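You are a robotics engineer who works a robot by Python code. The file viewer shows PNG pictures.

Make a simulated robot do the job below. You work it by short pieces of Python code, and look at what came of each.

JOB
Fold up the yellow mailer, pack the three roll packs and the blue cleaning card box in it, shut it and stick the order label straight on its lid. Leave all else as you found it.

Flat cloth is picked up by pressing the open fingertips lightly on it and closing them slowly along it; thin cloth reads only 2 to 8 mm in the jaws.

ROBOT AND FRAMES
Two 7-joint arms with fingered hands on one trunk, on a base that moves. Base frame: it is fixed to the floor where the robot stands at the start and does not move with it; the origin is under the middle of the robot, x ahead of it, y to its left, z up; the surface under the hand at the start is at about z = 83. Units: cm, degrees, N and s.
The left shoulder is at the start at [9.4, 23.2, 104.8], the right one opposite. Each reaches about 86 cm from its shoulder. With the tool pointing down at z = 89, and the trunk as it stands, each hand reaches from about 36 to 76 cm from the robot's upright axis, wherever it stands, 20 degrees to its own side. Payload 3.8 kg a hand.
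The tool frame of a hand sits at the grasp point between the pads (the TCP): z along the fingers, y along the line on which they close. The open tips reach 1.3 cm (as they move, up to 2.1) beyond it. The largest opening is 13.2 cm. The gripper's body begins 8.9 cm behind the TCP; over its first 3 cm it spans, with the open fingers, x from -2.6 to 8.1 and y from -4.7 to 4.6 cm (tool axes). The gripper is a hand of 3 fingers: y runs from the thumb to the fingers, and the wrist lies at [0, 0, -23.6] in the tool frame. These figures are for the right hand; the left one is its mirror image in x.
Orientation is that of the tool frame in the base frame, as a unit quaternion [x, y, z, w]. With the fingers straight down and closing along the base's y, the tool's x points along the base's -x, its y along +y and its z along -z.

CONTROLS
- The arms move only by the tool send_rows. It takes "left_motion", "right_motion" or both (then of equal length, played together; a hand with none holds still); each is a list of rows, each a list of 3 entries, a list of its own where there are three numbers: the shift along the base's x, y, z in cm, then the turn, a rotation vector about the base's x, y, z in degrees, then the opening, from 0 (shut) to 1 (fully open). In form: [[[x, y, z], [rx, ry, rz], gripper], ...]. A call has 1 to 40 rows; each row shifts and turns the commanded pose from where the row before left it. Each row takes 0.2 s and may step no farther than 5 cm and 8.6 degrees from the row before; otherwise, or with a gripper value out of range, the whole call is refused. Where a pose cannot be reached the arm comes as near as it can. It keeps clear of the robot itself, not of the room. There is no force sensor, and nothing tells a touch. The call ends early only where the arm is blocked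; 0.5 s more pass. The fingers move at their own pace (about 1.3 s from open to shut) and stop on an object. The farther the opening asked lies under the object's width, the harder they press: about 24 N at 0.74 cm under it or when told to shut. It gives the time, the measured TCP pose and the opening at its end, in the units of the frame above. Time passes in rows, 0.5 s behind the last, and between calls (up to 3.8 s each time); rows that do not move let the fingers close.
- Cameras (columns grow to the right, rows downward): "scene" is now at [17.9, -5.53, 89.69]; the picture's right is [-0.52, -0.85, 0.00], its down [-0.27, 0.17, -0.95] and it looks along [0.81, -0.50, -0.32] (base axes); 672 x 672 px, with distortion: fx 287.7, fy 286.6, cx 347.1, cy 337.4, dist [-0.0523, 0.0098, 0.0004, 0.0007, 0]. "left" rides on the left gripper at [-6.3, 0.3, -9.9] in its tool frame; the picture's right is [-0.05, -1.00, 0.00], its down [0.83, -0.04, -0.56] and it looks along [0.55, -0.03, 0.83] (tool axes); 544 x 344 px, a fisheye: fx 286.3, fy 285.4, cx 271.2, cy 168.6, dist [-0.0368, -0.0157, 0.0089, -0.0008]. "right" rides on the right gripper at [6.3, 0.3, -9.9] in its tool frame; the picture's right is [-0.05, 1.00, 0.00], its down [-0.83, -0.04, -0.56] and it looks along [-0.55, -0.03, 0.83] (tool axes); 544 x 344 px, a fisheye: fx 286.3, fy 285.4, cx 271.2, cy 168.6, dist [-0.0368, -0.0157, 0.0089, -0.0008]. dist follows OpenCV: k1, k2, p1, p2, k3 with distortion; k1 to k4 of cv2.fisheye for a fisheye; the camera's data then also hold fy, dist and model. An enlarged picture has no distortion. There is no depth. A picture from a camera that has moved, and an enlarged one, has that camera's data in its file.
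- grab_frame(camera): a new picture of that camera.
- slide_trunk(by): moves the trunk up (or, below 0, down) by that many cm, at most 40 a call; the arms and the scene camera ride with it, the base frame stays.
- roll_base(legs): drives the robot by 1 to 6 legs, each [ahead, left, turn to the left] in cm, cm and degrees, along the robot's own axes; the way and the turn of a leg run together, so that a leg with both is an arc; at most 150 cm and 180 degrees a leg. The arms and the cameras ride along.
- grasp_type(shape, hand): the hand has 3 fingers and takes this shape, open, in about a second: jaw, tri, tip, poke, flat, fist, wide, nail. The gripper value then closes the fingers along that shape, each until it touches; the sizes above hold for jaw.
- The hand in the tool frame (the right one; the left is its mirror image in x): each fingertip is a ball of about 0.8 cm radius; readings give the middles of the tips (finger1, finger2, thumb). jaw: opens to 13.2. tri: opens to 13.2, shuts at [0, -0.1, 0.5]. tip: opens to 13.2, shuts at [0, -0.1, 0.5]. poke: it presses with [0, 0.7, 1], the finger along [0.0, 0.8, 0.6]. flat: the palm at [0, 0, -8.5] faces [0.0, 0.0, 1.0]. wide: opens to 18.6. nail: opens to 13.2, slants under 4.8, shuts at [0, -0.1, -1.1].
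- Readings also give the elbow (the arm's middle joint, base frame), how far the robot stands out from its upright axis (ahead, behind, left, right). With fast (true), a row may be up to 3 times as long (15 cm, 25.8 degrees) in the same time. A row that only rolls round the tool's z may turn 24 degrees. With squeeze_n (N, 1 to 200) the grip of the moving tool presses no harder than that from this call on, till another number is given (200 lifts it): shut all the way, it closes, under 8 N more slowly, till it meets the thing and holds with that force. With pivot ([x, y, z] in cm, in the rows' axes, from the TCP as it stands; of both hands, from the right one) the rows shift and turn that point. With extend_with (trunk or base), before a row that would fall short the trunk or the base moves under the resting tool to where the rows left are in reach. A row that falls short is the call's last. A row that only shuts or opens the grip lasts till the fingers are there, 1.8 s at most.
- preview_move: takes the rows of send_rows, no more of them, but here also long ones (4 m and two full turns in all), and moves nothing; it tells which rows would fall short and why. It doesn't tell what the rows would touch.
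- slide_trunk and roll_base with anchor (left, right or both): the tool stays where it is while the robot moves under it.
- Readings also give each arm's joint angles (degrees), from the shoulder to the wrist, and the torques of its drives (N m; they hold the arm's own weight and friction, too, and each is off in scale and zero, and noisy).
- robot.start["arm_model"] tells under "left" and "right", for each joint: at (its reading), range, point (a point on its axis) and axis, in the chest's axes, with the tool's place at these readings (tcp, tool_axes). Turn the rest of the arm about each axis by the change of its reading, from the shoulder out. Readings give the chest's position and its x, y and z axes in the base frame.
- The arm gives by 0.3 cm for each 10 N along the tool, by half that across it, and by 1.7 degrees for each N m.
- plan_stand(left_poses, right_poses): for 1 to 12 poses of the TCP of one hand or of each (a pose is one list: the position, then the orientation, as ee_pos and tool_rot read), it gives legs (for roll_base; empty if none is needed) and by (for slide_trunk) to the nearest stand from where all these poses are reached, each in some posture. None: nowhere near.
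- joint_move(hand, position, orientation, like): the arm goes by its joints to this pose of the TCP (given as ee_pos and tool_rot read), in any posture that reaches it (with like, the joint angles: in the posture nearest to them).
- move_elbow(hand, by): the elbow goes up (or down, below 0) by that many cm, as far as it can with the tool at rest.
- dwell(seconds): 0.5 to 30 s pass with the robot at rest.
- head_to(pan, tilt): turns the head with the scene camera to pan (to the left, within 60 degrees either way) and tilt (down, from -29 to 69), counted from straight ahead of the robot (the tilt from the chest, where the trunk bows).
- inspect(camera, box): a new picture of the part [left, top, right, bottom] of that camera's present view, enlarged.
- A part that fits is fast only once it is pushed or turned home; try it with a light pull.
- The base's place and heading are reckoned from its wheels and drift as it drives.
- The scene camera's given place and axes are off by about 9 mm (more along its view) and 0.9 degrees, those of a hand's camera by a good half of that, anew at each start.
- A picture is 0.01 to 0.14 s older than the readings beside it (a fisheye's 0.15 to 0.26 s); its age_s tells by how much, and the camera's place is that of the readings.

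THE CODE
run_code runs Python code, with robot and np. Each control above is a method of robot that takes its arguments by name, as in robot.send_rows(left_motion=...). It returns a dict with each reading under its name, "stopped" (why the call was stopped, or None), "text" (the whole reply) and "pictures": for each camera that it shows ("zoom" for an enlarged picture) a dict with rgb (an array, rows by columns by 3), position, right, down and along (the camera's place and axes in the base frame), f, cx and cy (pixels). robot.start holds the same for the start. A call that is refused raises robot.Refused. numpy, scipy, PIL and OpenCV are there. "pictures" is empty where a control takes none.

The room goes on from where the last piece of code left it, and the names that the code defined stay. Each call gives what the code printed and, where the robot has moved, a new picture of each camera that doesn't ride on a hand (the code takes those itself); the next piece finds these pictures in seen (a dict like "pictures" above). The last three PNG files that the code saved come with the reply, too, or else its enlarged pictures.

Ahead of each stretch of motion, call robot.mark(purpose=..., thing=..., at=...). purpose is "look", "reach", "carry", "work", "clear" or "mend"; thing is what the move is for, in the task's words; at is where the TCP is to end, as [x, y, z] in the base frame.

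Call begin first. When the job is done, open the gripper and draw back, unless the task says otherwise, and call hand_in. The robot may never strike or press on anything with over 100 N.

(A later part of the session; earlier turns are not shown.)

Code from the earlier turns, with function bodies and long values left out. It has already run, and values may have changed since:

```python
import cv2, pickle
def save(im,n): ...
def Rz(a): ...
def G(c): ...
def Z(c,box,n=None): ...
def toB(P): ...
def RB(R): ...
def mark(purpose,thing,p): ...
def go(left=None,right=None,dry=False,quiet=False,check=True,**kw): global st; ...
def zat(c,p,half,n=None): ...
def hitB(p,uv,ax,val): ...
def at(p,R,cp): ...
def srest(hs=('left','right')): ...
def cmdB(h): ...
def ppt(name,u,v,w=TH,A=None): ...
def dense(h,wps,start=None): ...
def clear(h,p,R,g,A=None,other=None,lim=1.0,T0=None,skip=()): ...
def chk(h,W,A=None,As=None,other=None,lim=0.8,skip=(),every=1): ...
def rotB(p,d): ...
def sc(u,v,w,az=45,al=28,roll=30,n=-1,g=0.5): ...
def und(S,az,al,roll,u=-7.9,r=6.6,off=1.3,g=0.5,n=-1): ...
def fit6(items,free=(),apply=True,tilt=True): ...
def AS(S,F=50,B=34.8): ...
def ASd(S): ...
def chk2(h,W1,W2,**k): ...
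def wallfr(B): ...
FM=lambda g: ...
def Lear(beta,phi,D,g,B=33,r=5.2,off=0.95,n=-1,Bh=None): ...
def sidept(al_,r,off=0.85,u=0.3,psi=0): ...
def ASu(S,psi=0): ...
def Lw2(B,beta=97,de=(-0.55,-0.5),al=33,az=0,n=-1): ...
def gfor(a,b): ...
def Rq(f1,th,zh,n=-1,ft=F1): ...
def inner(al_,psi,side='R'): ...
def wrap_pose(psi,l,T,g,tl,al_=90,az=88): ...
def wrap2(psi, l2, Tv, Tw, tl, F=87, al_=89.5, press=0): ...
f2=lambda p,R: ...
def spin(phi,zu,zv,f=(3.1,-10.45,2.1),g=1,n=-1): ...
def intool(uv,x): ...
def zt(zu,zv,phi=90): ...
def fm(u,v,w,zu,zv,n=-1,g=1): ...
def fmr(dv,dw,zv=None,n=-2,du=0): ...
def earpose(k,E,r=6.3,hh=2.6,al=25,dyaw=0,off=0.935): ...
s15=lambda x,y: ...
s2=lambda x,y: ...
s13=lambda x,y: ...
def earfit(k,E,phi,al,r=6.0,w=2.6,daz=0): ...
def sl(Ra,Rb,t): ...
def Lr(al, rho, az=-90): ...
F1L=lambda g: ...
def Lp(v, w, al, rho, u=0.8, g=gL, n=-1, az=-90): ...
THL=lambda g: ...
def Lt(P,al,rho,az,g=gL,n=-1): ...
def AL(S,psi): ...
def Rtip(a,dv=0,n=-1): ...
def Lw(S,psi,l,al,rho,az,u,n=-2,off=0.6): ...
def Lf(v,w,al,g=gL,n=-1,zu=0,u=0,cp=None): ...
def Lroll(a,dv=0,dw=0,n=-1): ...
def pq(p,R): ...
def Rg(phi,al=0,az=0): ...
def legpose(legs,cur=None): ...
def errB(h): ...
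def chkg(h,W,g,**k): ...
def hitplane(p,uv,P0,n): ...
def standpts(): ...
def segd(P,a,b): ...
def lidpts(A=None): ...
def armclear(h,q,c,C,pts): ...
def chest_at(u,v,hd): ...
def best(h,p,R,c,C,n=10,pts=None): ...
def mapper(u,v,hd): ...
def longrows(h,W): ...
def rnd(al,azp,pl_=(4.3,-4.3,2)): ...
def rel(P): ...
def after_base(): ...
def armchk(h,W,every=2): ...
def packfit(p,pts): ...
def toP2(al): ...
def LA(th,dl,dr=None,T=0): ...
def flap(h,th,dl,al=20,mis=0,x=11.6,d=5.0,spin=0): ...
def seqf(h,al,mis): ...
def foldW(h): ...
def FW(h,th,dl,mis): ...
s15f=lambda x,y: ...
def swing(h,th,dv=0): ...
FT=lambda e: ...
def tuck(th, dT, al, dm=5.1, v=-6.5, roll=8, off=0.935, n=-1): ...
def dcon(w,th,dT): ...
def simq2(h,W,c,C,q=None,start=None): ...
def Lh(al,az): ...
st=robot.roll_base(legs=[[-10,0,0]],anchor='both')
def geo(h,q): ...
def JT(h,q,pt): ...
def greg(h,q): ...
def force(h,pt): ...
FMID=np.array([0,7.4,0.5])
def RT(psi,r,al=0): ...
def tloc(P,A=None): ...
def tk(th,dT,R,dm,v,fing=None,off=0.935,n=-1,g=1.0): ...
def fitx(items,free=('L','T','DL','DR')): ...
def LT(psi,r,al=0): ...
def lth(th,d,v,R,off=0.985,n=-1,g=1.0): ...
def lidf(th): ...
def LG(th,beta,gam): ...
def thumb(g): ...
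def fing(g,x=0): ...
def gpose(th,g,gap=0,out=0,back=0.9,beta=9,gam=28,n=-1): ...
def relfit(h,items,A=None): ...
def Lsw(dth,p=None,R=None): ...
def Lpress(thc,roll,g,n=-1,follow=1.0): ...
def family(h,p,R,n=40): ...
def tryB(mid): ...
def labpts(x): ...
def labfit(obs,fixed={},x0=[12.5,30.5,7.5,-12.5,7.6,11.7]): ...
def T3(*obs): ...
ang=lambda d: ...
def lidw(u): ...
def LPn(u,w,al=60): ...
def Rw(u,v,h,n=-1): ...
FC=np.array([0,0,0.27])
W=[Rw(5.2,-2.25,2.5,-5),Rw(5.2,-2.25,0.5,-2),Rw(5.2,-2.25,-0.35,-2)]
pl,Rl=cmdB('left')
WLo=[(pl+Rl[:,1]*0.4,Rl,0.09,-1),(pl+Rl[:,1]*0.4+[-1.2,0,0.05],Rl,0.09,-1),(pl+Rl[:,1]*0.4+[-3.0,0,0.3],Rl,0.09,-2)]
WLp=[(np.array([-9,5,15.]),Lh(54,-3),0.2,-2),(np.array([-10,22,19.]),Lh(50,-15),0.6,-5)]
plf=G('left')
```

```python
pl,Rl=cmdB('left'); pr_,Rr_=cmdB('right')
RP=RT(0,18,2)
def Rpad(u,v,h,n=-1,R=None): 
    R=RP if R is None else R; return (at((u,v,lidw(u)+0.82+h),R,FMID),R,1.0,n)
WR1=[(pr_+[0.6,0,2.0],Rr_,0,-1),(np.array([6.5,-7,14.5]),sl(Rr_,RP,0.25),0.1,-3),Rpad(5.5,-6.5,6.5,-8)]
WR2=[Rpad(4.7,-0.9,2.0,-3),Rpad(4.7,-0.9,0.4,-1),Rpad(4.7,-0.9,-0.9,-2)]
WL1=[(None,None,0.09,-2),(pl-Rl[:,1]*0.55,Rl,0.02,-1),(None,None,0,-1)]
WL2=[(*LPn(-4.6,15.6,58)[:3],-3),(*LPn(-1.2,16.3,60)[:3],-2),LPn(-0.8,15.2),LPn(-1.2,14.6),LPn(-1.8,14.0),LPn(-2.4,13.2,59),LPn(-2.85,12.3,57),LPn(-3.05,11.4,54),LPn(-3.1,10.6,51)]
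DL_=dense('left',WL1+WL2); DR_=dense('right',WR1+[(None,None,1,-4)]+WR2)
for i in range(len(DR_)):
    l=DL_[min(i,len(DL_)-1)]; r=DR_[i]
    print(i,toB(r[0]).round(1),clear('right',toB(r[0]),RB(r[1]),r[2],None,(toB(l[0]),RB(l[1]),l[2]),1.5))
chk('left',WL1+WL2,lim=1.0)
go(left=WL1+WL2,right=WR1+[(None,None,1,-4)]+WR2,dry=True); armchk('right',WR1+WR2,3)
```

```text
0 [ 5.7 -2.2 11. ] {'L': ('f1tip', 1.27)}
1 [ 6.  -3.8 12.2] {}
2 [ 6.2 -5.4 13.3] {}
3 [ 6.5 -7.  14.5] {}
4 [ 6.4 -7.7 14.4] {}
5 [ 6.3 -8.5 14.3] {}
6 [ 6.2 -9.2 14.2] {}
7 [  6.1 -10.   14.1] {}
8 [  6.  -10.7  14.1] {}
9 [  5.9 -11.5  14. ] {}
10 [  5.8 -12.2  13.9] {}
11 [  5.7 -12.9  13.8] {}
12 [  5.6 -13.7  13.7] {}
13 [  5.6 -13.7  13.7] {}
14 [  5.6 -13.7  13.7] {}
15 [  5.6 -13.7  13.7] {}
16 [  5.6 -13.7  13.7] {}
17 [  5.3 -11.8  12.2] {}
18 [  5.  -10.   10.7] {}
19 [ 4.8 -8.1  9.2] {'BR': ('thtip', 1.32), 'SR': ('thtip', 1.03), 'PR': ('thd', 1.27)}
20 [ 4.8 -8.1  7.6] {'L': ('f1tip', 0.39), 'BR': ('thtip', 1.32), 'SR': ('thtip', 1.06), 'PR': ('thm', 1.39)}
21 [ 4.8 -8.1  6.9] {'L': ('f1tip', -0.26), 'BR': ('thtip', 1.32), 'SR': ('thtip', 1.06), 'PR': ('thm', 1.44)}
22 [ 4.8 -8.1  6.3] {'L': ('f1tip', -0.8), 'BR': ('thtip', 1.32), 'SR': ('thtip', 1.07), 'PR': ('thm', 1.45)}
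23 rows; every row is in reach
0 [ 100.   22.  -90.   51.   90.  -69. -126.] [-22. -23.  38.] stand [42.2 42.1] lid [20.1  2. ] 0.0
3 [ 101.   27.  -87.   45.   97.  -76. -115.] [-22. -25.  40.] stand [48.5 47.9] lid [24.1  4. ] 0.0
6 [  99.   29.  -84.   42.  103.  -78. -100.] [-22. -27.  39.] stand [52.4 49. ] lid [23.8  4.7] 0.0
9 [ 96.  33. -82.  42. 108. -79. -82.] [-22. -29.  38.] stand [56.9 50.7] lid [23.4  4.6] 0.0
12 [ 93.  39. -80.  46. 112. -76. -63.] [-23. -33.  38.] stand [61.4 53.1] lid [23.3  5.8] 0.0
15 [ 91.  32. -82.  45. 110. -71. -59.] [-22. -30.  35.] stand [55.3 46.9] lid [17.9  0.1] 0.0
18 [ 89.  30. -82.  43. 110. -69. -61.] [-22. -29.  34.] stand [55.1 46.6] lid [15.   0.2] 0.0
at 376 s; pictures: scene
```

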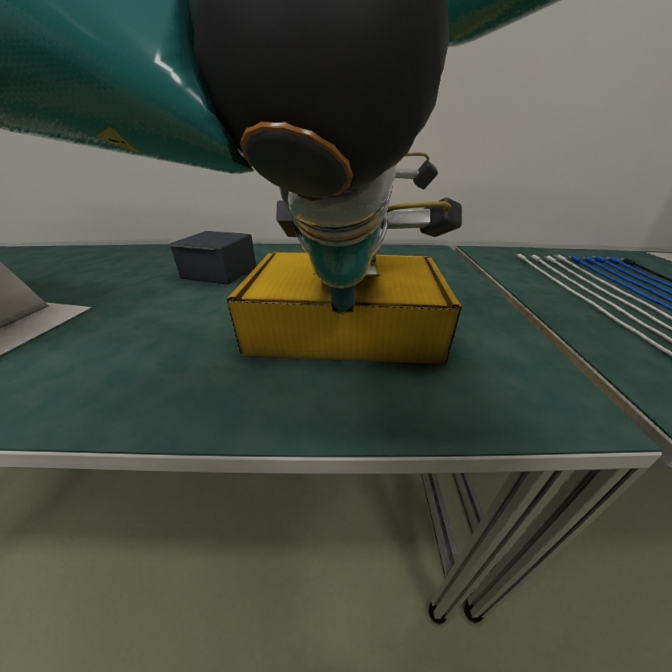

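```python
WL1=[(None,None,0.09,-2),(pl-Rl[:,1]*0.55,Rl,0.0,-1),(None,None,0,-3)]
WL2a=[(*LPn(-4.6,15.6,58)[:3],-3),(*LPn(-1.2,16.5,60)[:3],-3)]
mark('mend','order label',WL2a[-1][0])
go(left=WL1+WL2a,right=WR1,squeeze_n=8)
plf=G('left'); save(cv2.resize(plf['rgb'],None,fx=2,fy=2,interpolation=cv2.INTER_CUBIC),'l')
zs3=zat('scene',(1,0,12),55,'zs')
zr2=zat('right',(1,0,11),130,'zr')
```

```text
left tcp [-1.41 -0.38 16.67] err [ 0.18  0.02 -0.06] rot err [ 0.03  0.13 -0.05] w 0.32 
  tips [[-1.05, -1.62, 16.79], [-0.99, 0.88, 16.54], [-1.78, -0.35, 15.45]] 
  q [87.7, 34.3, -81.4, 107.4, -157.7, 84.5, -83.0] elbow [-25.91  28.28  33.42] 
  tau [16.45, 3.59, 6.62, 2.21, -1.1, 0.12, 0.0]
right tcp [  5.46 -13.68  13.61] err [-0.1   0.01 -0.09] rot err [ 0.11  0.19 -0.12] w 11.44 
  tips [[4.22, -7.03, 15.13], [6.55, -7.06, 15.21], [5.53, -20.33, 11.06]] 
  q [93.7, 39.0, -80.4, 46.7, 112.4, -75.9, -62.9] elbow [-22.43 -33.16  37.84] 
  tau [17.03, 6.02, 4.24, -0.54, 0.2, 0.27, -0.13]
at 379 s; pictures: scene, l.png, zs.png, zr.png
```

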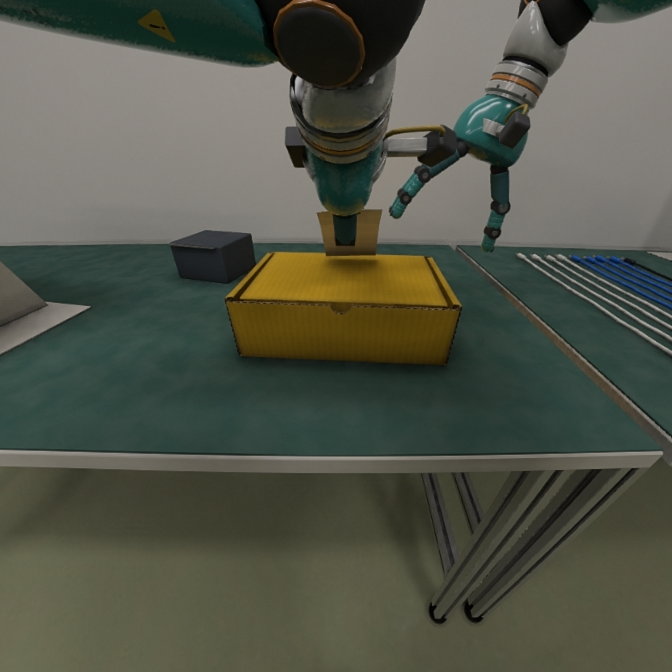

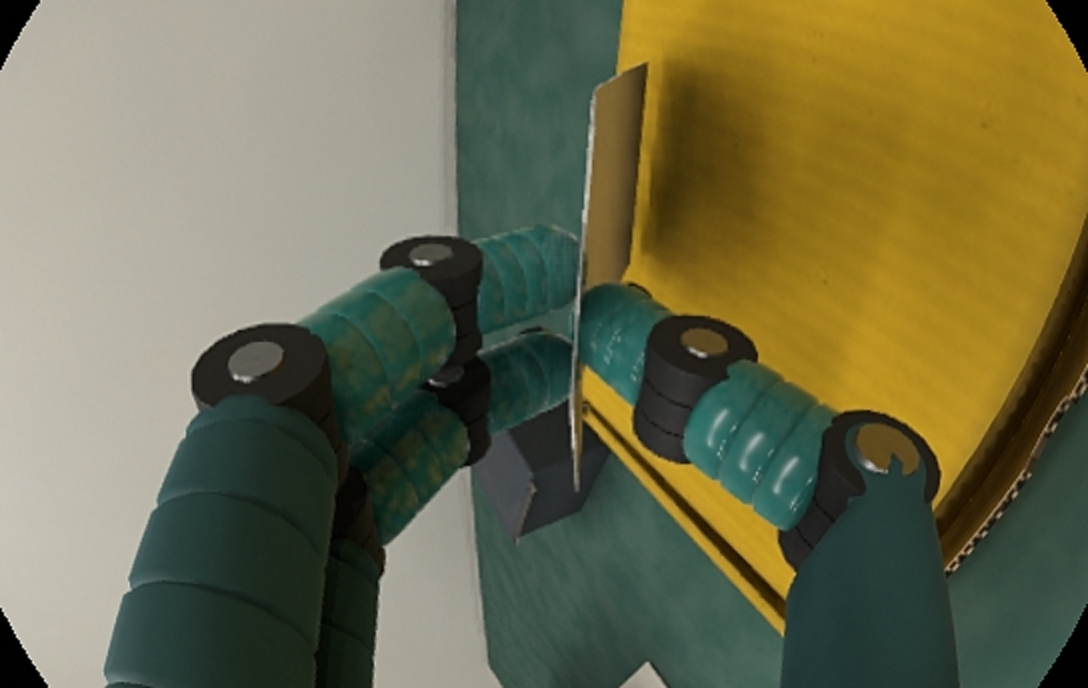

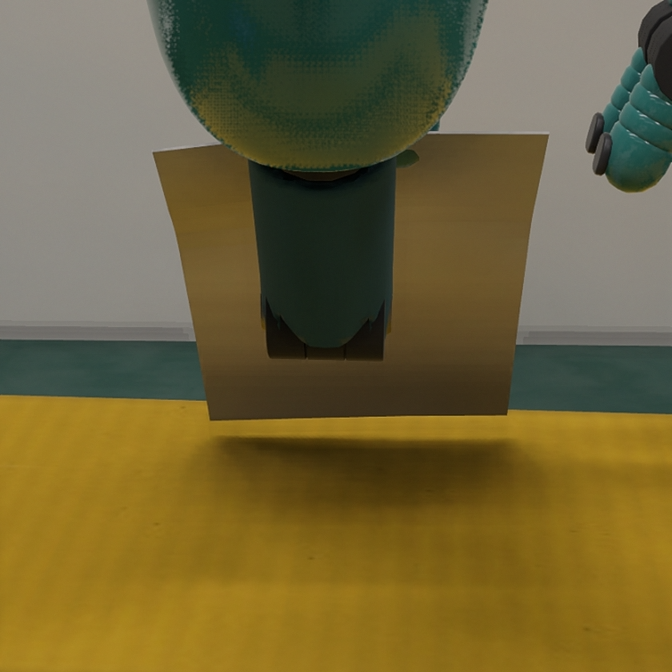

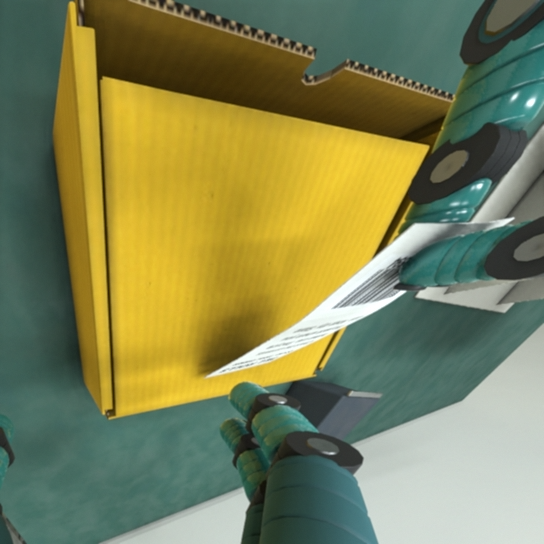

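```python
zf=Z('scene',[215,235,475,375],'zf'); zr5=zat('right',(0,0,9),150,'zr5'); zl=Z('left',[250,10,390,270],'zl')
print(st['left_fingertips'])
```

```text
[[-1.24, 0.28, 0.24], [1.26, 0.1, 0.44], [0.03, -1.24, 0.29]]
at 379 s; pictures: zf.png, zr5.png, zl.png
```

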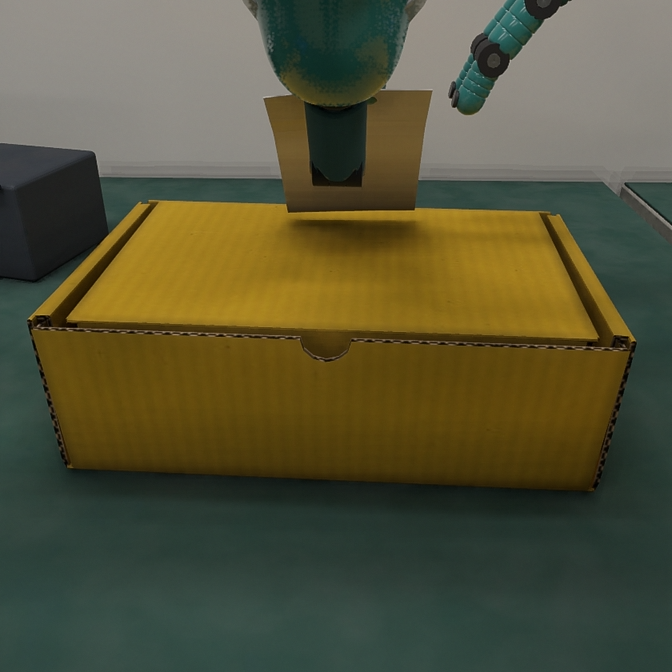

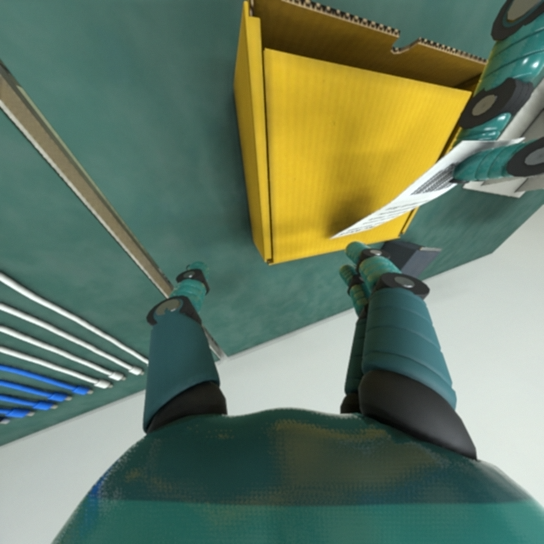

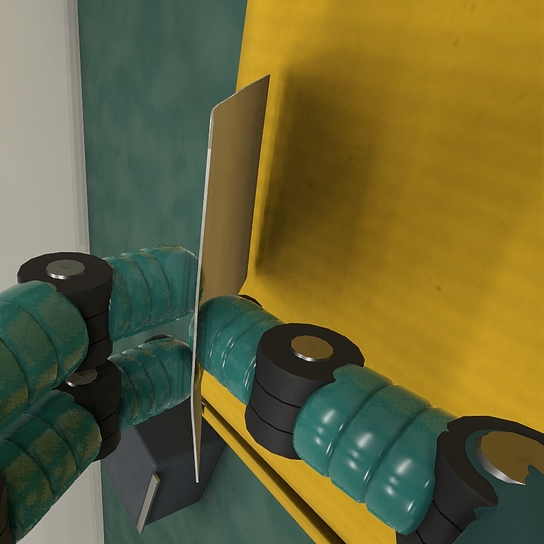

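```python
items=[(zf,(34,327),'F',-16.5,12.8,0.135),(zf,(630,350),'F',-16.5,-12.8,0.135),(zf,(73,467),'F',-8.42,12.8,0),(zf,(588,489),'F',-8.42,-12.8,0),(zf,(326,359),'F',-15.45,0,0.135),
(zf,(66,320),'L',33.05,12.05,0.05),(zf,(599,338),'L',33.05,-12.05,0.05),(zf,(149,200),'B',16.5,12.8,0.135),(zf,(553,212),'B',16.5,-12.8,0.135),
(zr2,(103,77),'L',33.05,-12.05,0.05),(zr2,(431,146),'L',33.05,12.05,0.05),(zr2,(109,417),'B',16.5,-12.8,0.1),(zr2,(313,80),'F',-15.45,0,0.135),(zr2,(320,374),'B',16.5,12.8,0.1)]
fit6(items,free=('L','B','F'),apply=True,tilt=False); print(ppt('L',33.05,0,0),ppt('L',16.5,0,0))
NL=T3((zs3,(152,152)),(zr2,(514,218))); NR=T3((zs3,(549,133)),(zr2,(413,224))); FR=T3((zs3,(507,414)),(zr2,(205,377))); FL=T3((zs3,(209,420)),(zl,(246,277)))
for X in(NL,NR,FR,FL): print(X)
print(T3((zs3,(507,414)),(zl,(270,74))),T3((zs3,(549,133)),(zl,(212,108))),T3((zs3,(152,152)),(zl,(197,483))))
print(cmdB('left')); srest()
```

```text
d pose [-0.5   0.1  -0.49] lift,roll,pitch [ 0.  0. -0.] {'L': 96.0, 'B': 85.5, 'F': 84.8} 
 res [0.05 0.11 0.06 0.07 0.05 0.12 0.03 0.08 0.21 0.05 0.15 0.09 0.31 0.47]
[-7.49  0.    7.9 ] [9.06 0.   8.32]
(array([-1.93,  3.41, 16.53]), [0.09, 0.09])
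(array([-1.52, -4.2 , 16.94]), [0.06, 0.06])
(array([ 6.53, -4.11,  9.03]), [0.1, 0.1])
(array([5.6 , 3.35, 8.82]), [0.05, 0.05])
(array([ 5.67, -4.14,  9.22]), [0.01, 0.01]) (array([-1.69, -4.46, 16.79]), [0.27, 0.27]) (array([-2.46,  3.29, 16.5 ]), [0.03, 0.03])
(array([-1.08, -0.52, 16.72]), array([[-0.02,  0.5 ,  0.87],
       [ 1.  ,  0.01,  0.01],
       [ 0.  ,  0.87, -0.5 ]]))
left rest [-1.18 -0.12 16.45] err [-0.1   0.4  -0.28] rot [-0.04  0.11  0.06] tips [[-0.81, -1.35, 16.57], [-0.77, 1.15, 16.31], [-1.55, -0.09, 15.23]]
right rest [  6.33 -13.86  13.68] err [ 0.15 -0.11 -0.02] rot [ 0.03 -0.   -0.02] tips [[5.01, -7.22, 15.19], [7.34, -7.23, 15.27], [6.47, -20.51, 11.14]]
at 379 s; pictures: none, as the robot has not moved
```

```python
def lidw(u): return np.interp(u,[-7.5,9.06],[7.82,8.3])
PIN2=np.array([0,-0.5,0.35])
def LPn(u,w,al=60,n=-1): R=Lh(al,-0.3)@Rz(3.4); return (at((u,-0.42,w),R,PIN2),R,0,n)
WL2=[LPn(-0.9,15.7),LPn(-0.9,15.2),LPn(-1.25,14.7),LPn(-1.85,14.1),LPn(-2.45,13.2,59),LPn(-2.9,12.3,57),LPn(-3.1,11.4,54.5),LPn(-3.2,10.7,52),LPn(-3.25,10.15,50)]
WR2=[(None,None,1,-7),Rpad(4.7,-0.9,2.0,-3),Rpad(4.7,-0.9,0.4,-1),Rpad(4.7,-0.9,-0.3,-1),Rpad(4.7,-0.9,-0.9,-1),(None,None,1,-2)]
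chk('left',WL2,lim=1.0); chk('right',WR2[1:],other=(*WL2[-1][:2],0),lim=0.9)
mark('mend','order label (lay and press on)',WL2[-1][0])
go(left=WL2,right=WR2)
force('right',FMID); force('left',PIN2); srest()
plf=G('left'); save(cv2.resize(plf['rgb'],None,fx=2,fy=2,interpolation=cv2.INTER_CUBIC),'l')
zl=Z('left',[195,10,345,160],'zl')
zr2=zat('right',(2,-1,8.5),100,'zr')
```

```text
left 8 [-3.2 -0.4 10.8] {'L': ('thtip', 0.96)}
right 3 [ 4.8 -8.1  7.6] {'L': ('f1tip', 0.37)}
right 4 [ 4.8 -8.1  6.9] {'L': ('f1tip', -0.33)}
right 5 [ 4.8 -8.1  6.3] {'L': ('f1tip', -0.8)}
right 6 [ 4.8 -8.1  6.3] {'L': ('f1tip', -0.8)}
right 7 [ 4.8 -8.1  6.3] {'L': ('f1tip', -0.8)}
left tcp [-3.02 -0.4  10.61] err [ 0.17  0.05 -0.15] rot err [-0.24  0.15 -0.17] w 0.31 
  tips [[-2.72, -1.66, 10.62], [-2.56, 0.84, 10.45], [-3.6, -0.3, 9.48]] 
  q [84.5, 33.8, -82.4, 106.0, -151.0, 80.3, -88.1] elbow [-25.94  28.57  31.59] 
  tau [17.49, 2.5, 6.7, 2.54, -0.95, -0.01, -0.01]
right tcp [ 4.7  -8.03  6.75] err [-0.07  0.06  0.47] rot err [ 1.16 -0.11  0.17] w 13.13 
  tips [[3.4, -0.69, 8.76], [5.82, -0.8, 8.81], [4.83, -14.99, 3.92]] 
  q [89.1, 31.9, -82.0, 46.7, 110.2, -67.4, -58.9] elbow [-21.22 -30.57  34.08] 
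  tau [13.56, 4.16, 2.31, -0.22, -0.57, -0.03, -0.1]
right exerts [ 1.56  1.64 -8.44] d [-4.84 -1.18 -2.64  0.23 -0.86 -0.1  -0.13] res [ 0.42 -0.46 -0.03 -0.16 -0.01 -0.11  0.22]
left exerts [-4.62 -0.31  4.87] d [ 2.52 -1.46  0.51  1.83 -0.33 -0.01 -0.08] res [-0.81  0.59  0.84 -0.19  0.17 -0.06  0.08]
left rest [-3.31 -0.25 10.72] err [-0.11  0.2  -0.03] rot [-0.29  0.16 -0.01] tips [[-3.0, -1.51, 10.73], [-2.86, 1.0, 10.57], [-3.89, -0.15, 9.59]]
right rest [ 5.03 -8.05  6.63] err [0.27 0.04 0.35] rot [ 1.19 -0.18  0.2 ] tips [[3.73, -0.72, 8.64], [6.15, -0.82, 8.69], [5.17, -15.01, 3.8]]
at 383 s; pictures: scene, l.png, zl.png, zr.png
```

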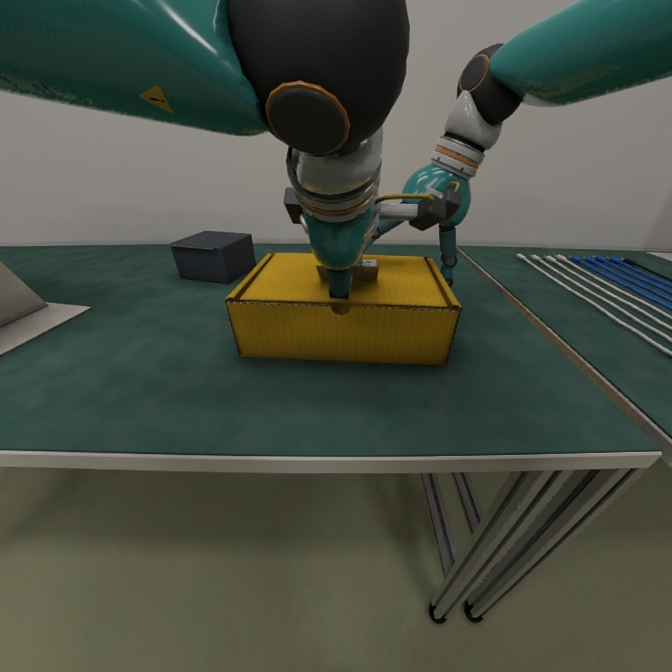

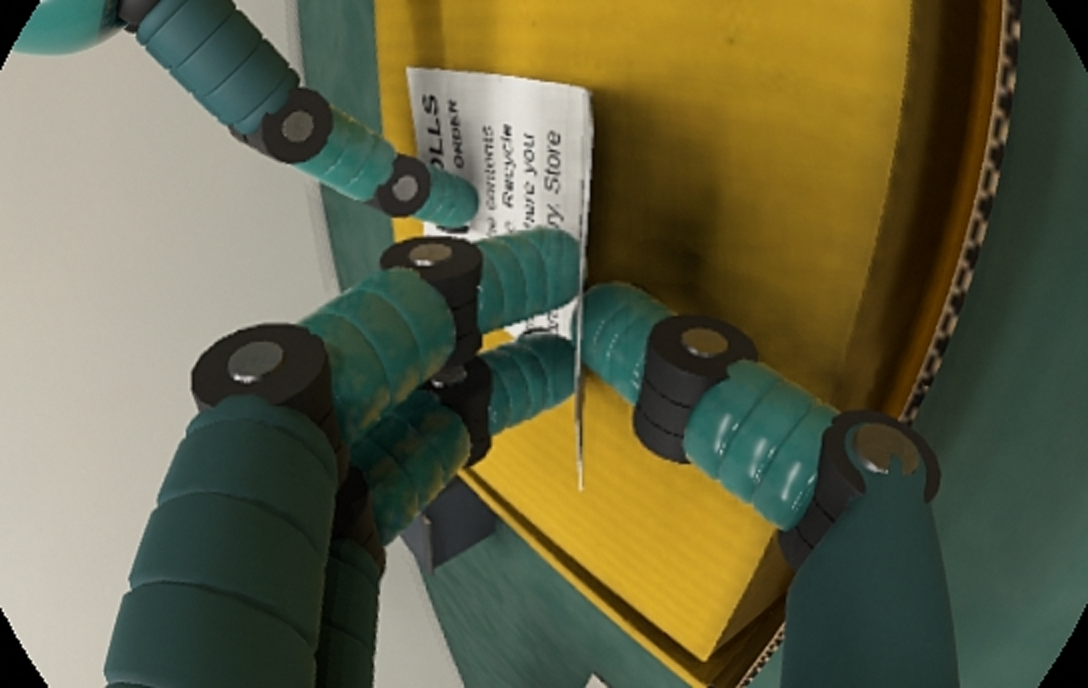

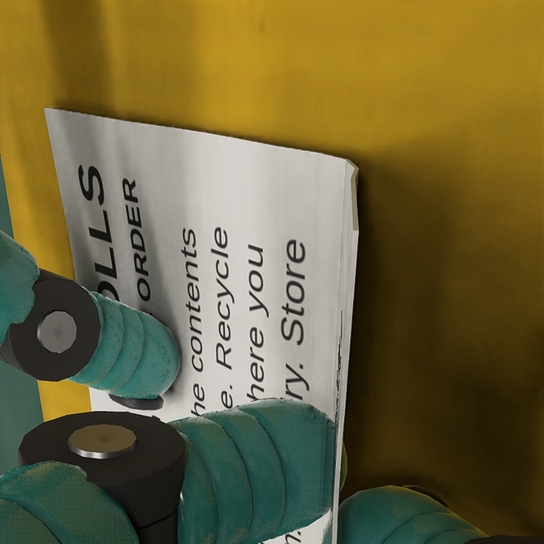

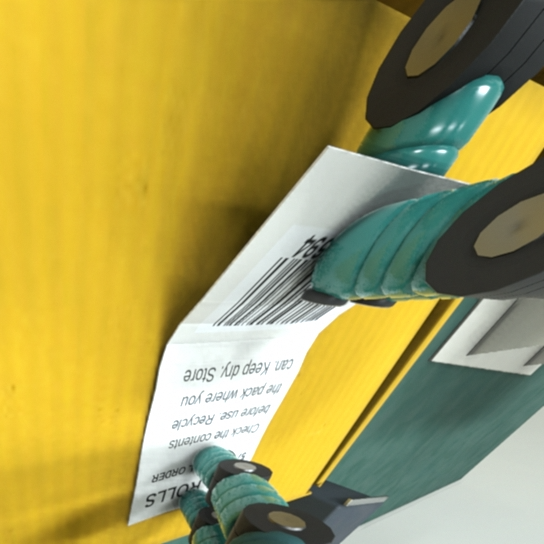

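```python
def lab_check(p,pts):
    for nm,uv,w in pts: print(nm,hitB(p,s2(*uv),2,w))
lab_check(plf,(('label FR',(407,67),8.25),('label far edge',(425,235),8.25),('hinge',(376,5),8.3),('hinge',(395,240),8.3),('label side',(560,85),8.15)))
pl,Rl=cmdB('left'); tau0=np.array(st['left_joint torques'])
mark('work','order label (press on)',Rpad(4.7,-0.9,-1.7)[0])
go(right=[Rpad(4.7,-0.9,-1.7,-2),(None,None,1,-2)],quiet=True); force('right',FMID)
p1=pl+Rl[:,1]*0.55
mark('clear','order label',p1+[-0.8,0,0])
go(left=[(p1,Rl,0.15,-1),(None,None,0.15,-1),(p1+[-0.8,0,0],Rl,0.15,-2)])
force('right',FMID); force('left',PIN2); print(np.array(st['left_joint torques'])-tau0); print(st['left_fingertips'])
plf=G('left'); save(cv2.resize(plf['rgb'],None,fx=2,fy=2,interpolation=cv2.INTER_CUBIC),'l')
zl=Z('left',[190,10,390,260],'zl')
zr2=zat('right',(0,-1,8.5),110,'zr')
```

```text
label FR [[ 6.88 -4.25  8.25]]
label far edge [[6.56 1.69 8.25]]
hinge [[ 8.93 -6.54  8.3 ]]
hinge [[9.08 2.66 8.3 ]]
label side [[-0.33 -4.21  8.15]]
right exerts [  2.04   2.25 -16.27] d [-8.9  -3.58 -5.29 -0.34 -1.89 -0.74 -0.12] res [ 0.    0.67 -0.24  0.43  0.07  0.02  0.22]
left tcp [-3.33 -0.53 11.09] err [ 0.32 -0.05 -0.09] rot err [-0.37 -0.25 -0.11] w 2.58 
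  tips [[-1.95, -1.82, 12.11], [-1.86, 0.58, 12.16], [-4.61, -0.43, 8.81]] 
  q [84.6, 34.0, -82.4, 106.8, -151.3, 80.9, -87.6] elbow [-25.98  28.73  32.18] 
  tau [16.11, 2.79, 6.49, 4.4, -0.12, 0.32, 0.0]
right tcp [ 4.91 -7.82  6.53] err [0.15 0.27 1.05] rot err [ 2.8  -0.44  0.32] w 13.13 
  tips [[3.53, -0.76, 8.69], [6.03, -0.7, 8.72], [5.08, -14.7, 3.51]] 
  q [88.2, 32.3, -81.0, 47.1, 110.6, -66.4, -59.7] elbow [-20.88 -31.16  33.38] 
  tau [8.6, 3.07, -1.02, -1.32, -2.07, -0.79, -0.02]
right exerts [  2.72   0.42 -17.23] d [-9.77 -2.28 -6.02 -0.97 -2.38 -0.88 -0.05] res [ 0.05  0.54 -0.28  0.31  0.08  0.01  0.19]
left exerts [-11.72   1.8    6.7 ] d [ 1.19 -1.17  0.3   3.69  0.5   0.32 -0.07] res [-0.22 -0.19  0.55 -0.31  0.14  0.02  0.07]
[-1.38  0.29 -0.21  1.86  0.83  0.33  0.01]
[[-1.18, 1.74, 0.42], [1.22, 1.69, 0.43], [-0.04, -2.58, 0.47]]
at 386 s; pictures: scene, l.png, zl.png, zr.png
```

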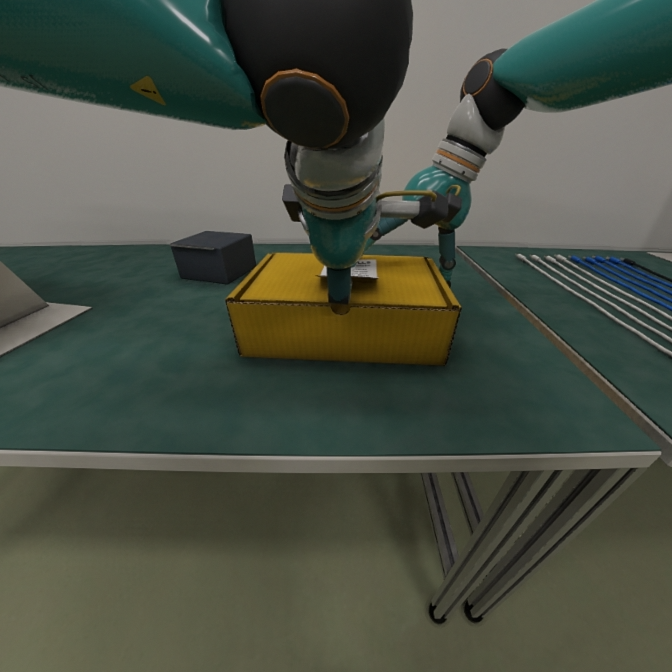

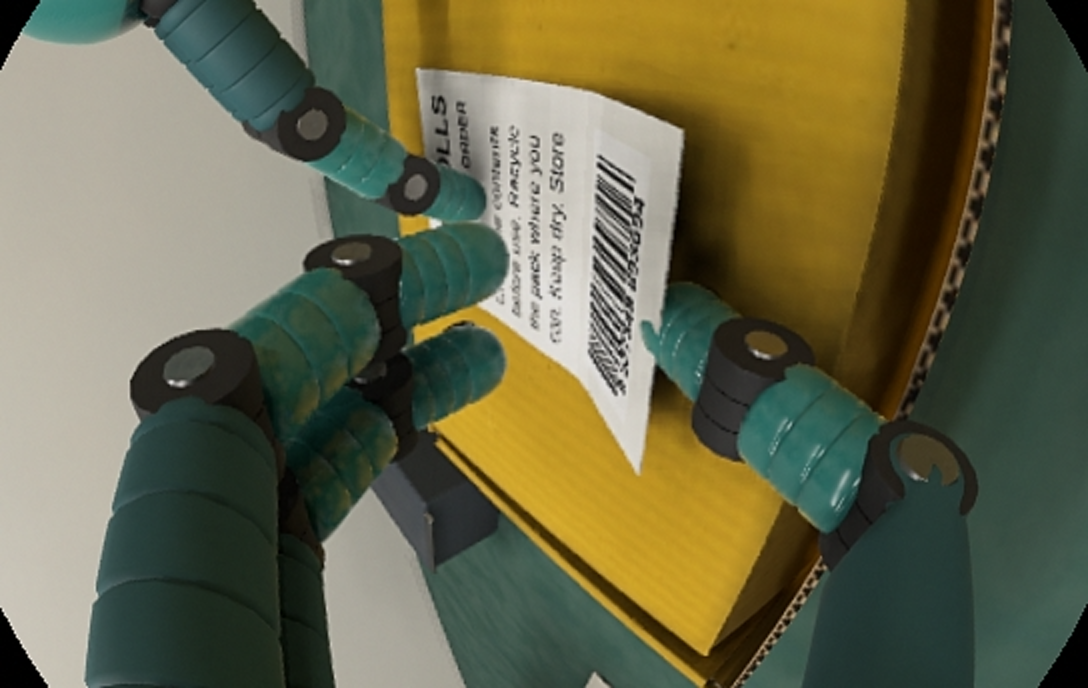

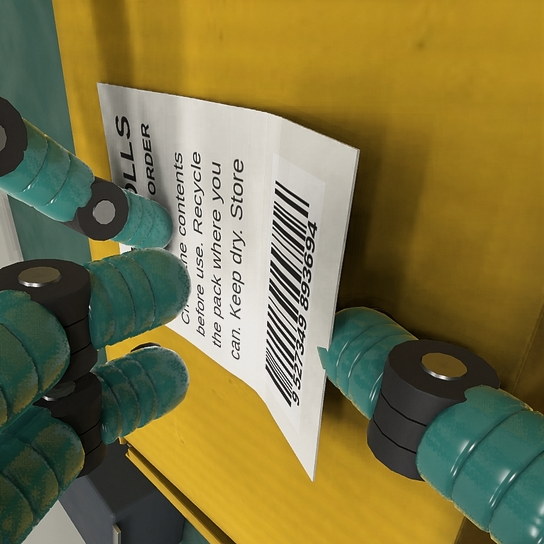

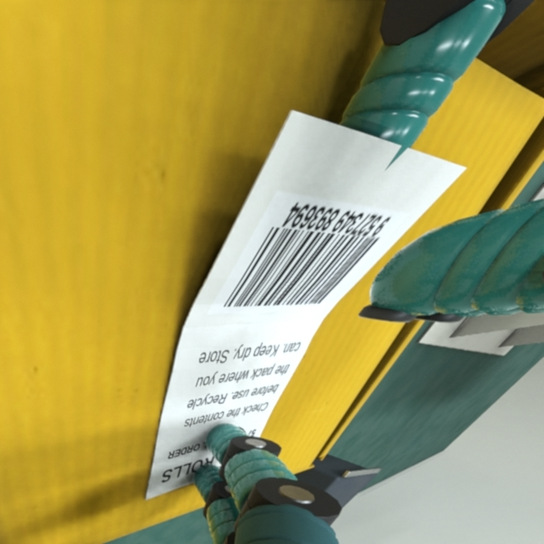

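```python
lab_check(plf,(('label FR',(416,68),8.25),('hinge',(383,5),8.3),('label side',(596,92),8.1)))
p2=p1+[-2.3,0,0.35]
mark('clear','order label',p2)
go(left=[(p1+[-1.3,0,0.25],Rl,0.15,-1),(p2,Rl,0.15,-2)])
force('right',FMID); force('left',PIN2); print(st['left_fingertips'])
plf=G('left'); save(cv2.resize(plf['rgb'],None,fx=2,fy=2,interpolation=cv2.INTER_CUBIC),'l')
zl=Z('left',[190,10,390,260],'zl')
zr2=zat('right',(-1,-1,8.5),120,'zr')
```

```text
label FR [[ 6.8  -4.2   8.25]]
hinge [[ 9.03 -6.58  8.3 ]]
label side [[-1.32 -4.14  8.1 ]]
left tcp [-4.94 -0.53 11.48] err [ 0.2  -0.04 -0.05] rot err [-0.19  0.24 -0.14] w 1.97 
  tips [[-3.51, -1.87, 12.48], [-3.38, 0.55, 12.63], [-5.86, -0.41, 9.8]] 
  q [84.8, 34.4, -82.4, 110.0, -150.9, 83.4, -86.4] elbow [-25.8   29.04  32.13] 
  tau [16.49, 2.68, 6.71, 2.7, -1.01, 0.11, -0.01]
right tcp [ 4.92 -7.68  6.65] err [0.15 0.42 1.17] rot err [ 2.68 -0.45  0.2 ] w 13.16 
  tips [[3.54, -0.61, 8.79], [6.02, -0.53, 8.67], [5.07, -14.56, 3.64]] 
  q [88.3, 32.3, -81.1, 47.1, 110.6, -66.4, -59.6] elbow [-21.4  -30.92  33.44] 
  tau [8.46, 3.02, -1.15, -1.21, -2.08, -0.85, -0.05]
right exerts [  2.5    0.39 -17.43] d [-9.91 -2.33 -6.15 -0.85 -2.39 -0.94 -0.08] res [ 0.02  0.49 -0.25  0.27  0.09  0.    0.2 ]
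left exerts [-4.89  0.08  5.06] d [ 1.82 -1.22  0.57  1.96 -0.38  0.1  -0.08] res [-0.17  0.5   0.74 -0.32  0.24 -0.07  0.08]
[[-1.23, 1.77, 0.46], [1.19, 1.82, 0.44], [0.0, -1.88, 0.39]]
at 388 s; pictures: scene, l.png, zl.png, zr.png
```

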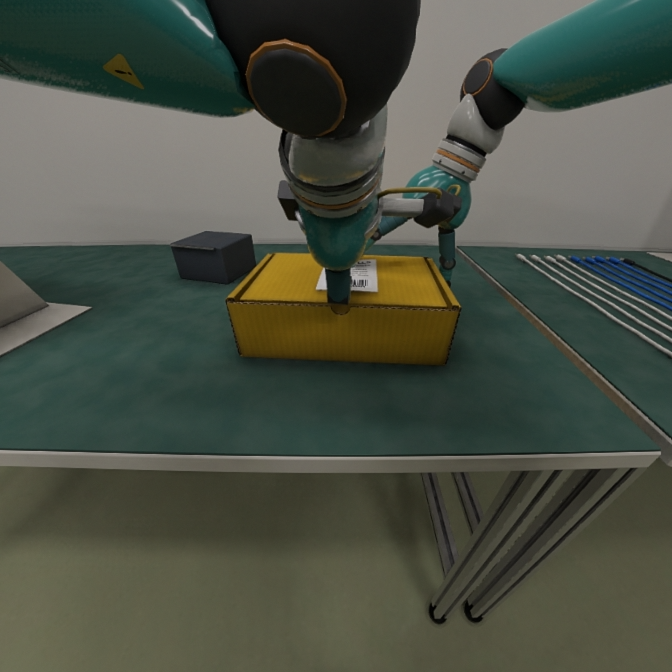

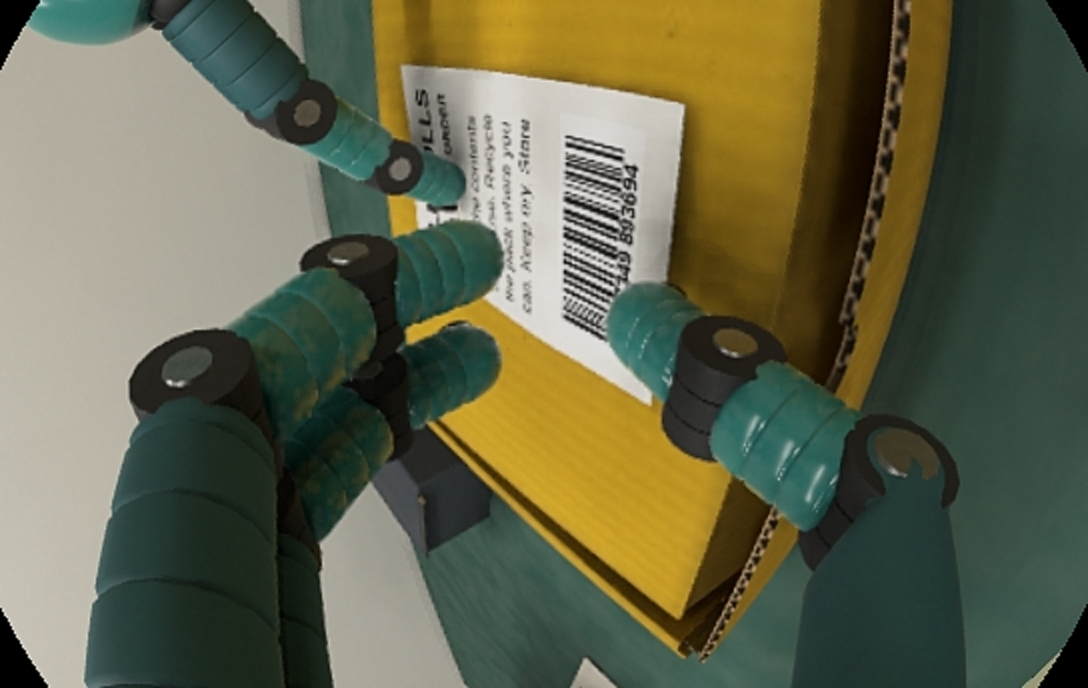

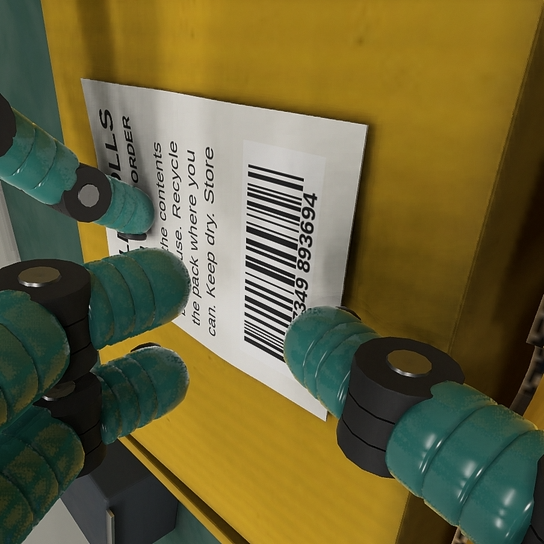

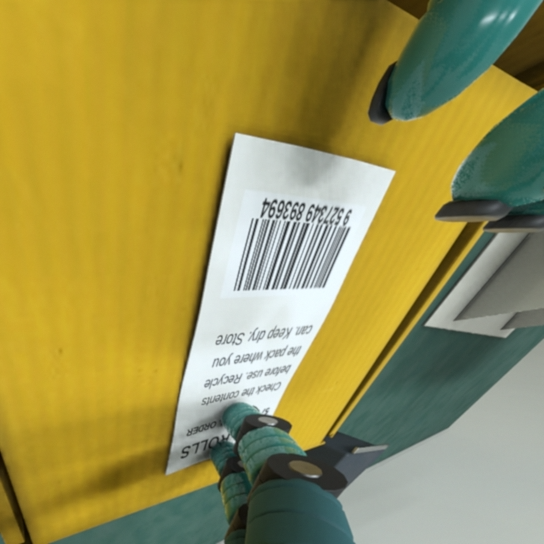

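```python
lab_check(plf,(('label FR',(401,65),8.22),('label NR',(685,103),8.0),('label NL',(650,405),8.0),('lid FL',(683,619),7.82),('lid front',(825,5),7.82),('hinge',(372,5),8.3)))
RS=RT(0,16,2)
def Rsw(u,v,h,n=-1): return (at((u,v,lidw(u)+0.9+h),RS,FC),RS,0,n)
pl,Rl=cmdB('left')
WLp=[(pl+[-3,0.5,3],Rl,0.15,-2),(np.array([-11,8,17.]),Lh(50,-5),0.5,-2),(np.array([-11,23,20.]),Lh(48,-15),1.0,-5)]
pr_,Rr_=cmdB('right')
WRs=[(None,None,1,-2),(pr_+[0,0,3.0],Rr_,1,-2),(pr_+[0,0.8,4.6],Rr_,0.7,-1),(*Rsw(4.9,-3.2,2.0)[:2],0.0,-4),(None,None,0,-1),Rsw(4.9,-3.3,0.3),Rsw(4.9,-3.3,-0.6,-2)]
lanes=[Rsw(4.9,2.7,-0.6,-7),Rsw(1.0,2.7,-0.65,-3),Rsw(1.0,-3.4,-0.65,-7),Rsw(-3.0,-3.4,-0.72,-3),Rsw(-3.0,2.7,-0.72,-7)]
chk('left',WLp,lim=1.2); chk('right',WRs[1:5],lim=1.0)
go(left=WLp,right=WRs+lanes,dry=True); armchk('right',WRs+lanes,4); armchk('left',WLp,3)
print(clear('right',*lanes[-1][:2],0,None,(*WLp[-1][:2],1),1.5))
```

```text
label FR [[ 6.83 -4.31  8.22]]
label NR [[-5.06 -4.32  8.  ]]
label NL [[-4.98  3.48  8.  ]]
lid FL [[-7.89 11.74  7.82]]
lid front [[-7.84 -6.75  7.82]]
hinge [[ 8.9  -6.75  8.3 ]]
right 0 [ 4.8 -8.1  7. ] {'L': ('f1tip', -0.23)}
right 2 [ 4.8 -7.3 10.1] {'L': ('thtip', -0.48), 'BR': ('thtip', -0.6), 'DR': ('thtip', -0.62), 'SR': ('thd', -0.49), 'PR': ('thd', -0.65), 'IR': ('thtip', -0.85)}
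right 3 [ 4.8 -6.3 10.4] {'L': ('thtip', -0.36), 'DR': ('thd', 0.75), 'PR': ('thd', 0.81), 'IR': ('thd', 0.76)}
right 4 [ 4.8 -5.3 10.7] {'L': ('thtip', 0.32)}
right 5 [ 4.9 -4.3 11. ] {'L': ('thtip', 0.99)}
40 rows; every row is in reach
0 [ 89.  30. -83.  45. 110. -67. -59.] [-22. -30.  33.] stand [55.  46.4] lid [14.2 -0.4] 0.0
4 [ 93.  32. -82.  47. 110. -71. -57.] [-21. -30.  36.] stand [54.5 46.1] lid [18.7  0. ] 0.0
8 [ 96.  24. -83.  38. 110. -73. -56.] [-21. -25.  37.] stand [49.9 42.2] lid [20.4  2.1] 0.0
12 [ 94.  23. -83.  37. 110. -71. -57.] [-22. -25.  35.] stand [49.7 42. ] lid [17.9  1.1] 0.0
16 [ 95.  15. -83.  26. 110. -73. -60.] [-22. -20.  35.] stand [46.3 38.6] lid [17.8 -0.2] 0.0
20 [ 96.  13. -83.  29. 110. -72. -55.] [-22. -20.  35.] stand [43.6 35.9] lid [17.8  0.9] 0.0
24 [ 95.  25. -85.  51. 108. -67. -45.] [-21. -26.  36.] stand [45.2 37.5] lid [17.7  0.1] 0.0
28 [ 94.  31. -85.  57. 107. -66. -45.] [-21. -29.  36.] stand [48.6 41. ] lid [17.8  1.6] 0.0
32 [ 94.  38. -87.  74. 104. -63. -35.] [-22. -33.  37.] stand [49.5 41.8] lid [17.5  1.1] 0.0
36 [ 95.  32. -87.  69. 104. -63. -34.] [-21. -30.  37.] stand [46.  38.3] lid [17.6 -0.5] 0.0
0 [  86.   36.  -82.  114. -150.   87.  -85.] [-26.  29.  33.] stand [22.9 41.1] lid [19.9  0.2] 0.0
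3 [  84.   56.  -78.  134. -147.   83.  -87.] [-31.  39.  36.] stand [24.6 34. ] lid [25.5  5.7] 0.0
6 [  81.   79.  -76.  137. -140.   61. -101.] [-40.  47.  40.] stand [29.6 25.4] lid [27.8  8.6] 0.0
{'L': ('thtip', -0.85)}
at 388 s; pictures: scene
```

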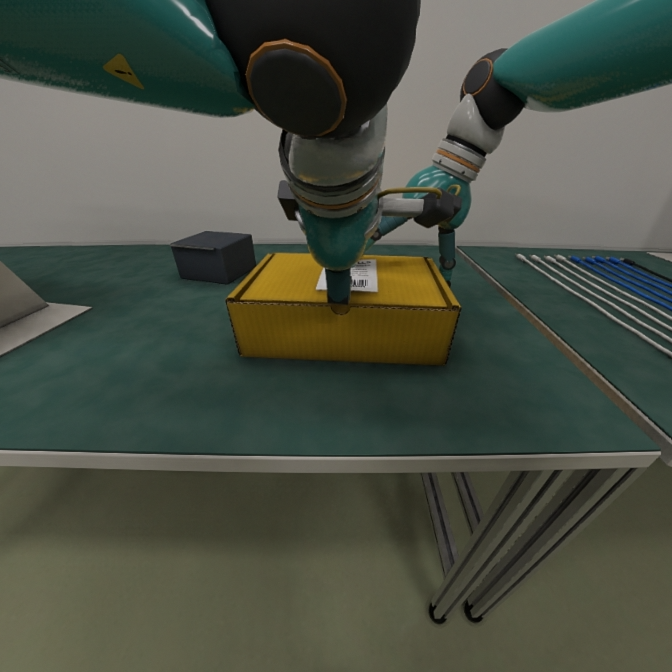

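```python
RS=RT(0,18,2)
WRs=[(pr_+[0,0,2.2],Rr_,1,-2),(pr_+[0,0,7.0],Rr_,1,-2),(np.array([4.9,-5.5,12.6]),RS,0.0,-3),(None,None,0,-1),Rsw(4.9,-3.2,2.2,-3),Rsw(4.9,-3.3,0.3),Rsw(4.9,-3.3,-0.6,-2)]
lanes=[Rsw(4.9,2.7,-0.6,-7),Rsw(1.0,2.7,-0.65,-3),Rsw(1.0,-3.4,-0.65,-7),Rsw(-3.0,-3.4,-0.72,-3),Rsw(-3.0,2.7,-0.72,-7)]
chk('right',WRs[:5],lim=0.6); chkg('right',WRs[:3],1.0,lim=0.6)
mark('work','order label (smooth on)',lanes[0][0])
go(left=WLp,right=WRs+lanes[:1],squeeze_n=24)
force('right',FC); srest(['right']); print(st['right_fingertips'])
zf=Z('scene',[215,235,475,375],'zf')
zr2=zat('right',(0.5,-0.4,8.2),130,'zr')
```

```text
right 0 [ 4.8 -8.1  6.6] {'L': ('f1tip', -0.63)}
right 1 [ 4.8 -8.1  7.7] {'L': ('f1tip', 0.47)}
right 0 [ 4.8 -8.1  6.6] {'L': ('f1tip', -0.63)}
right 1 [ 4.8 -8.1  7.7] {'L': ('f1tip', 0.47)}
right 5 [ 4.9 -6.4 12.6] {'PR': ('thtip', 0.52)}
right 6 [ 4.9 -5.5 12.6] {'PR': ('thtip', 0.49)}
left tcp [-10.79  23.1   19.67] err [ 0.21  0.1  -0.33] rot err [-0.06 -0.07  0.13] w 13.16 
  tips [[-5.93, 20.6, 24.79], [-5.31, 22.96, 24.77], [-15.38, 24.34, 13.86]] 
  q [79.6, 91.7, -76.2, 133.1, -130.0, 44.9, -116.5] elbow [-46.25  50.08  42.35] 
  tau [9.53, 3.85, 6.12, 1.19, -0.69, -0.27, 0.01]
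right tcp [ 5.    1.26 10.44] err [ 0.11 -1.35  1.7 ] rot err [-4.85 -0.83 -0.41] w 4.38 
  tips [[3.8, 1.97, 9.97], [6.21, 1.94, 10.08], [5.0, -6.12, 8.88]] 
  q [98.4, 7.7, -83.0, 14.7, 109.3, -76.9, -61.9] elbow [-22.93 -16.34  35.17] 
  tau [3.88, -5.91, 3.74, 4.31, 3.95, 1.91, 0.01]
right exerts [  2.74  20.45 -26.9 ] d [-14.54 -11.37   1.28   5.13   3.72   1.88  -0.01] res [ 2.88 -3.81 -0.13  1.32 -1.08 -0.06  0.02]
right rest [ 5.24  1.23 10.36] err [ 0.35 -1.38  1.62] rot [-5.04 -0.87 -0.39] tips [[4.03, 1.94, 9.88], [6.45, 1.91, 10.0], [5.24, -6.16, 8.82]]
[[1.23, 0.59, 0.56], [-1.19, 0.57, 0.56], [0.05, -7.55, -0.16]]
at 394 s; pictures: scene, zf.png, zr.png
```

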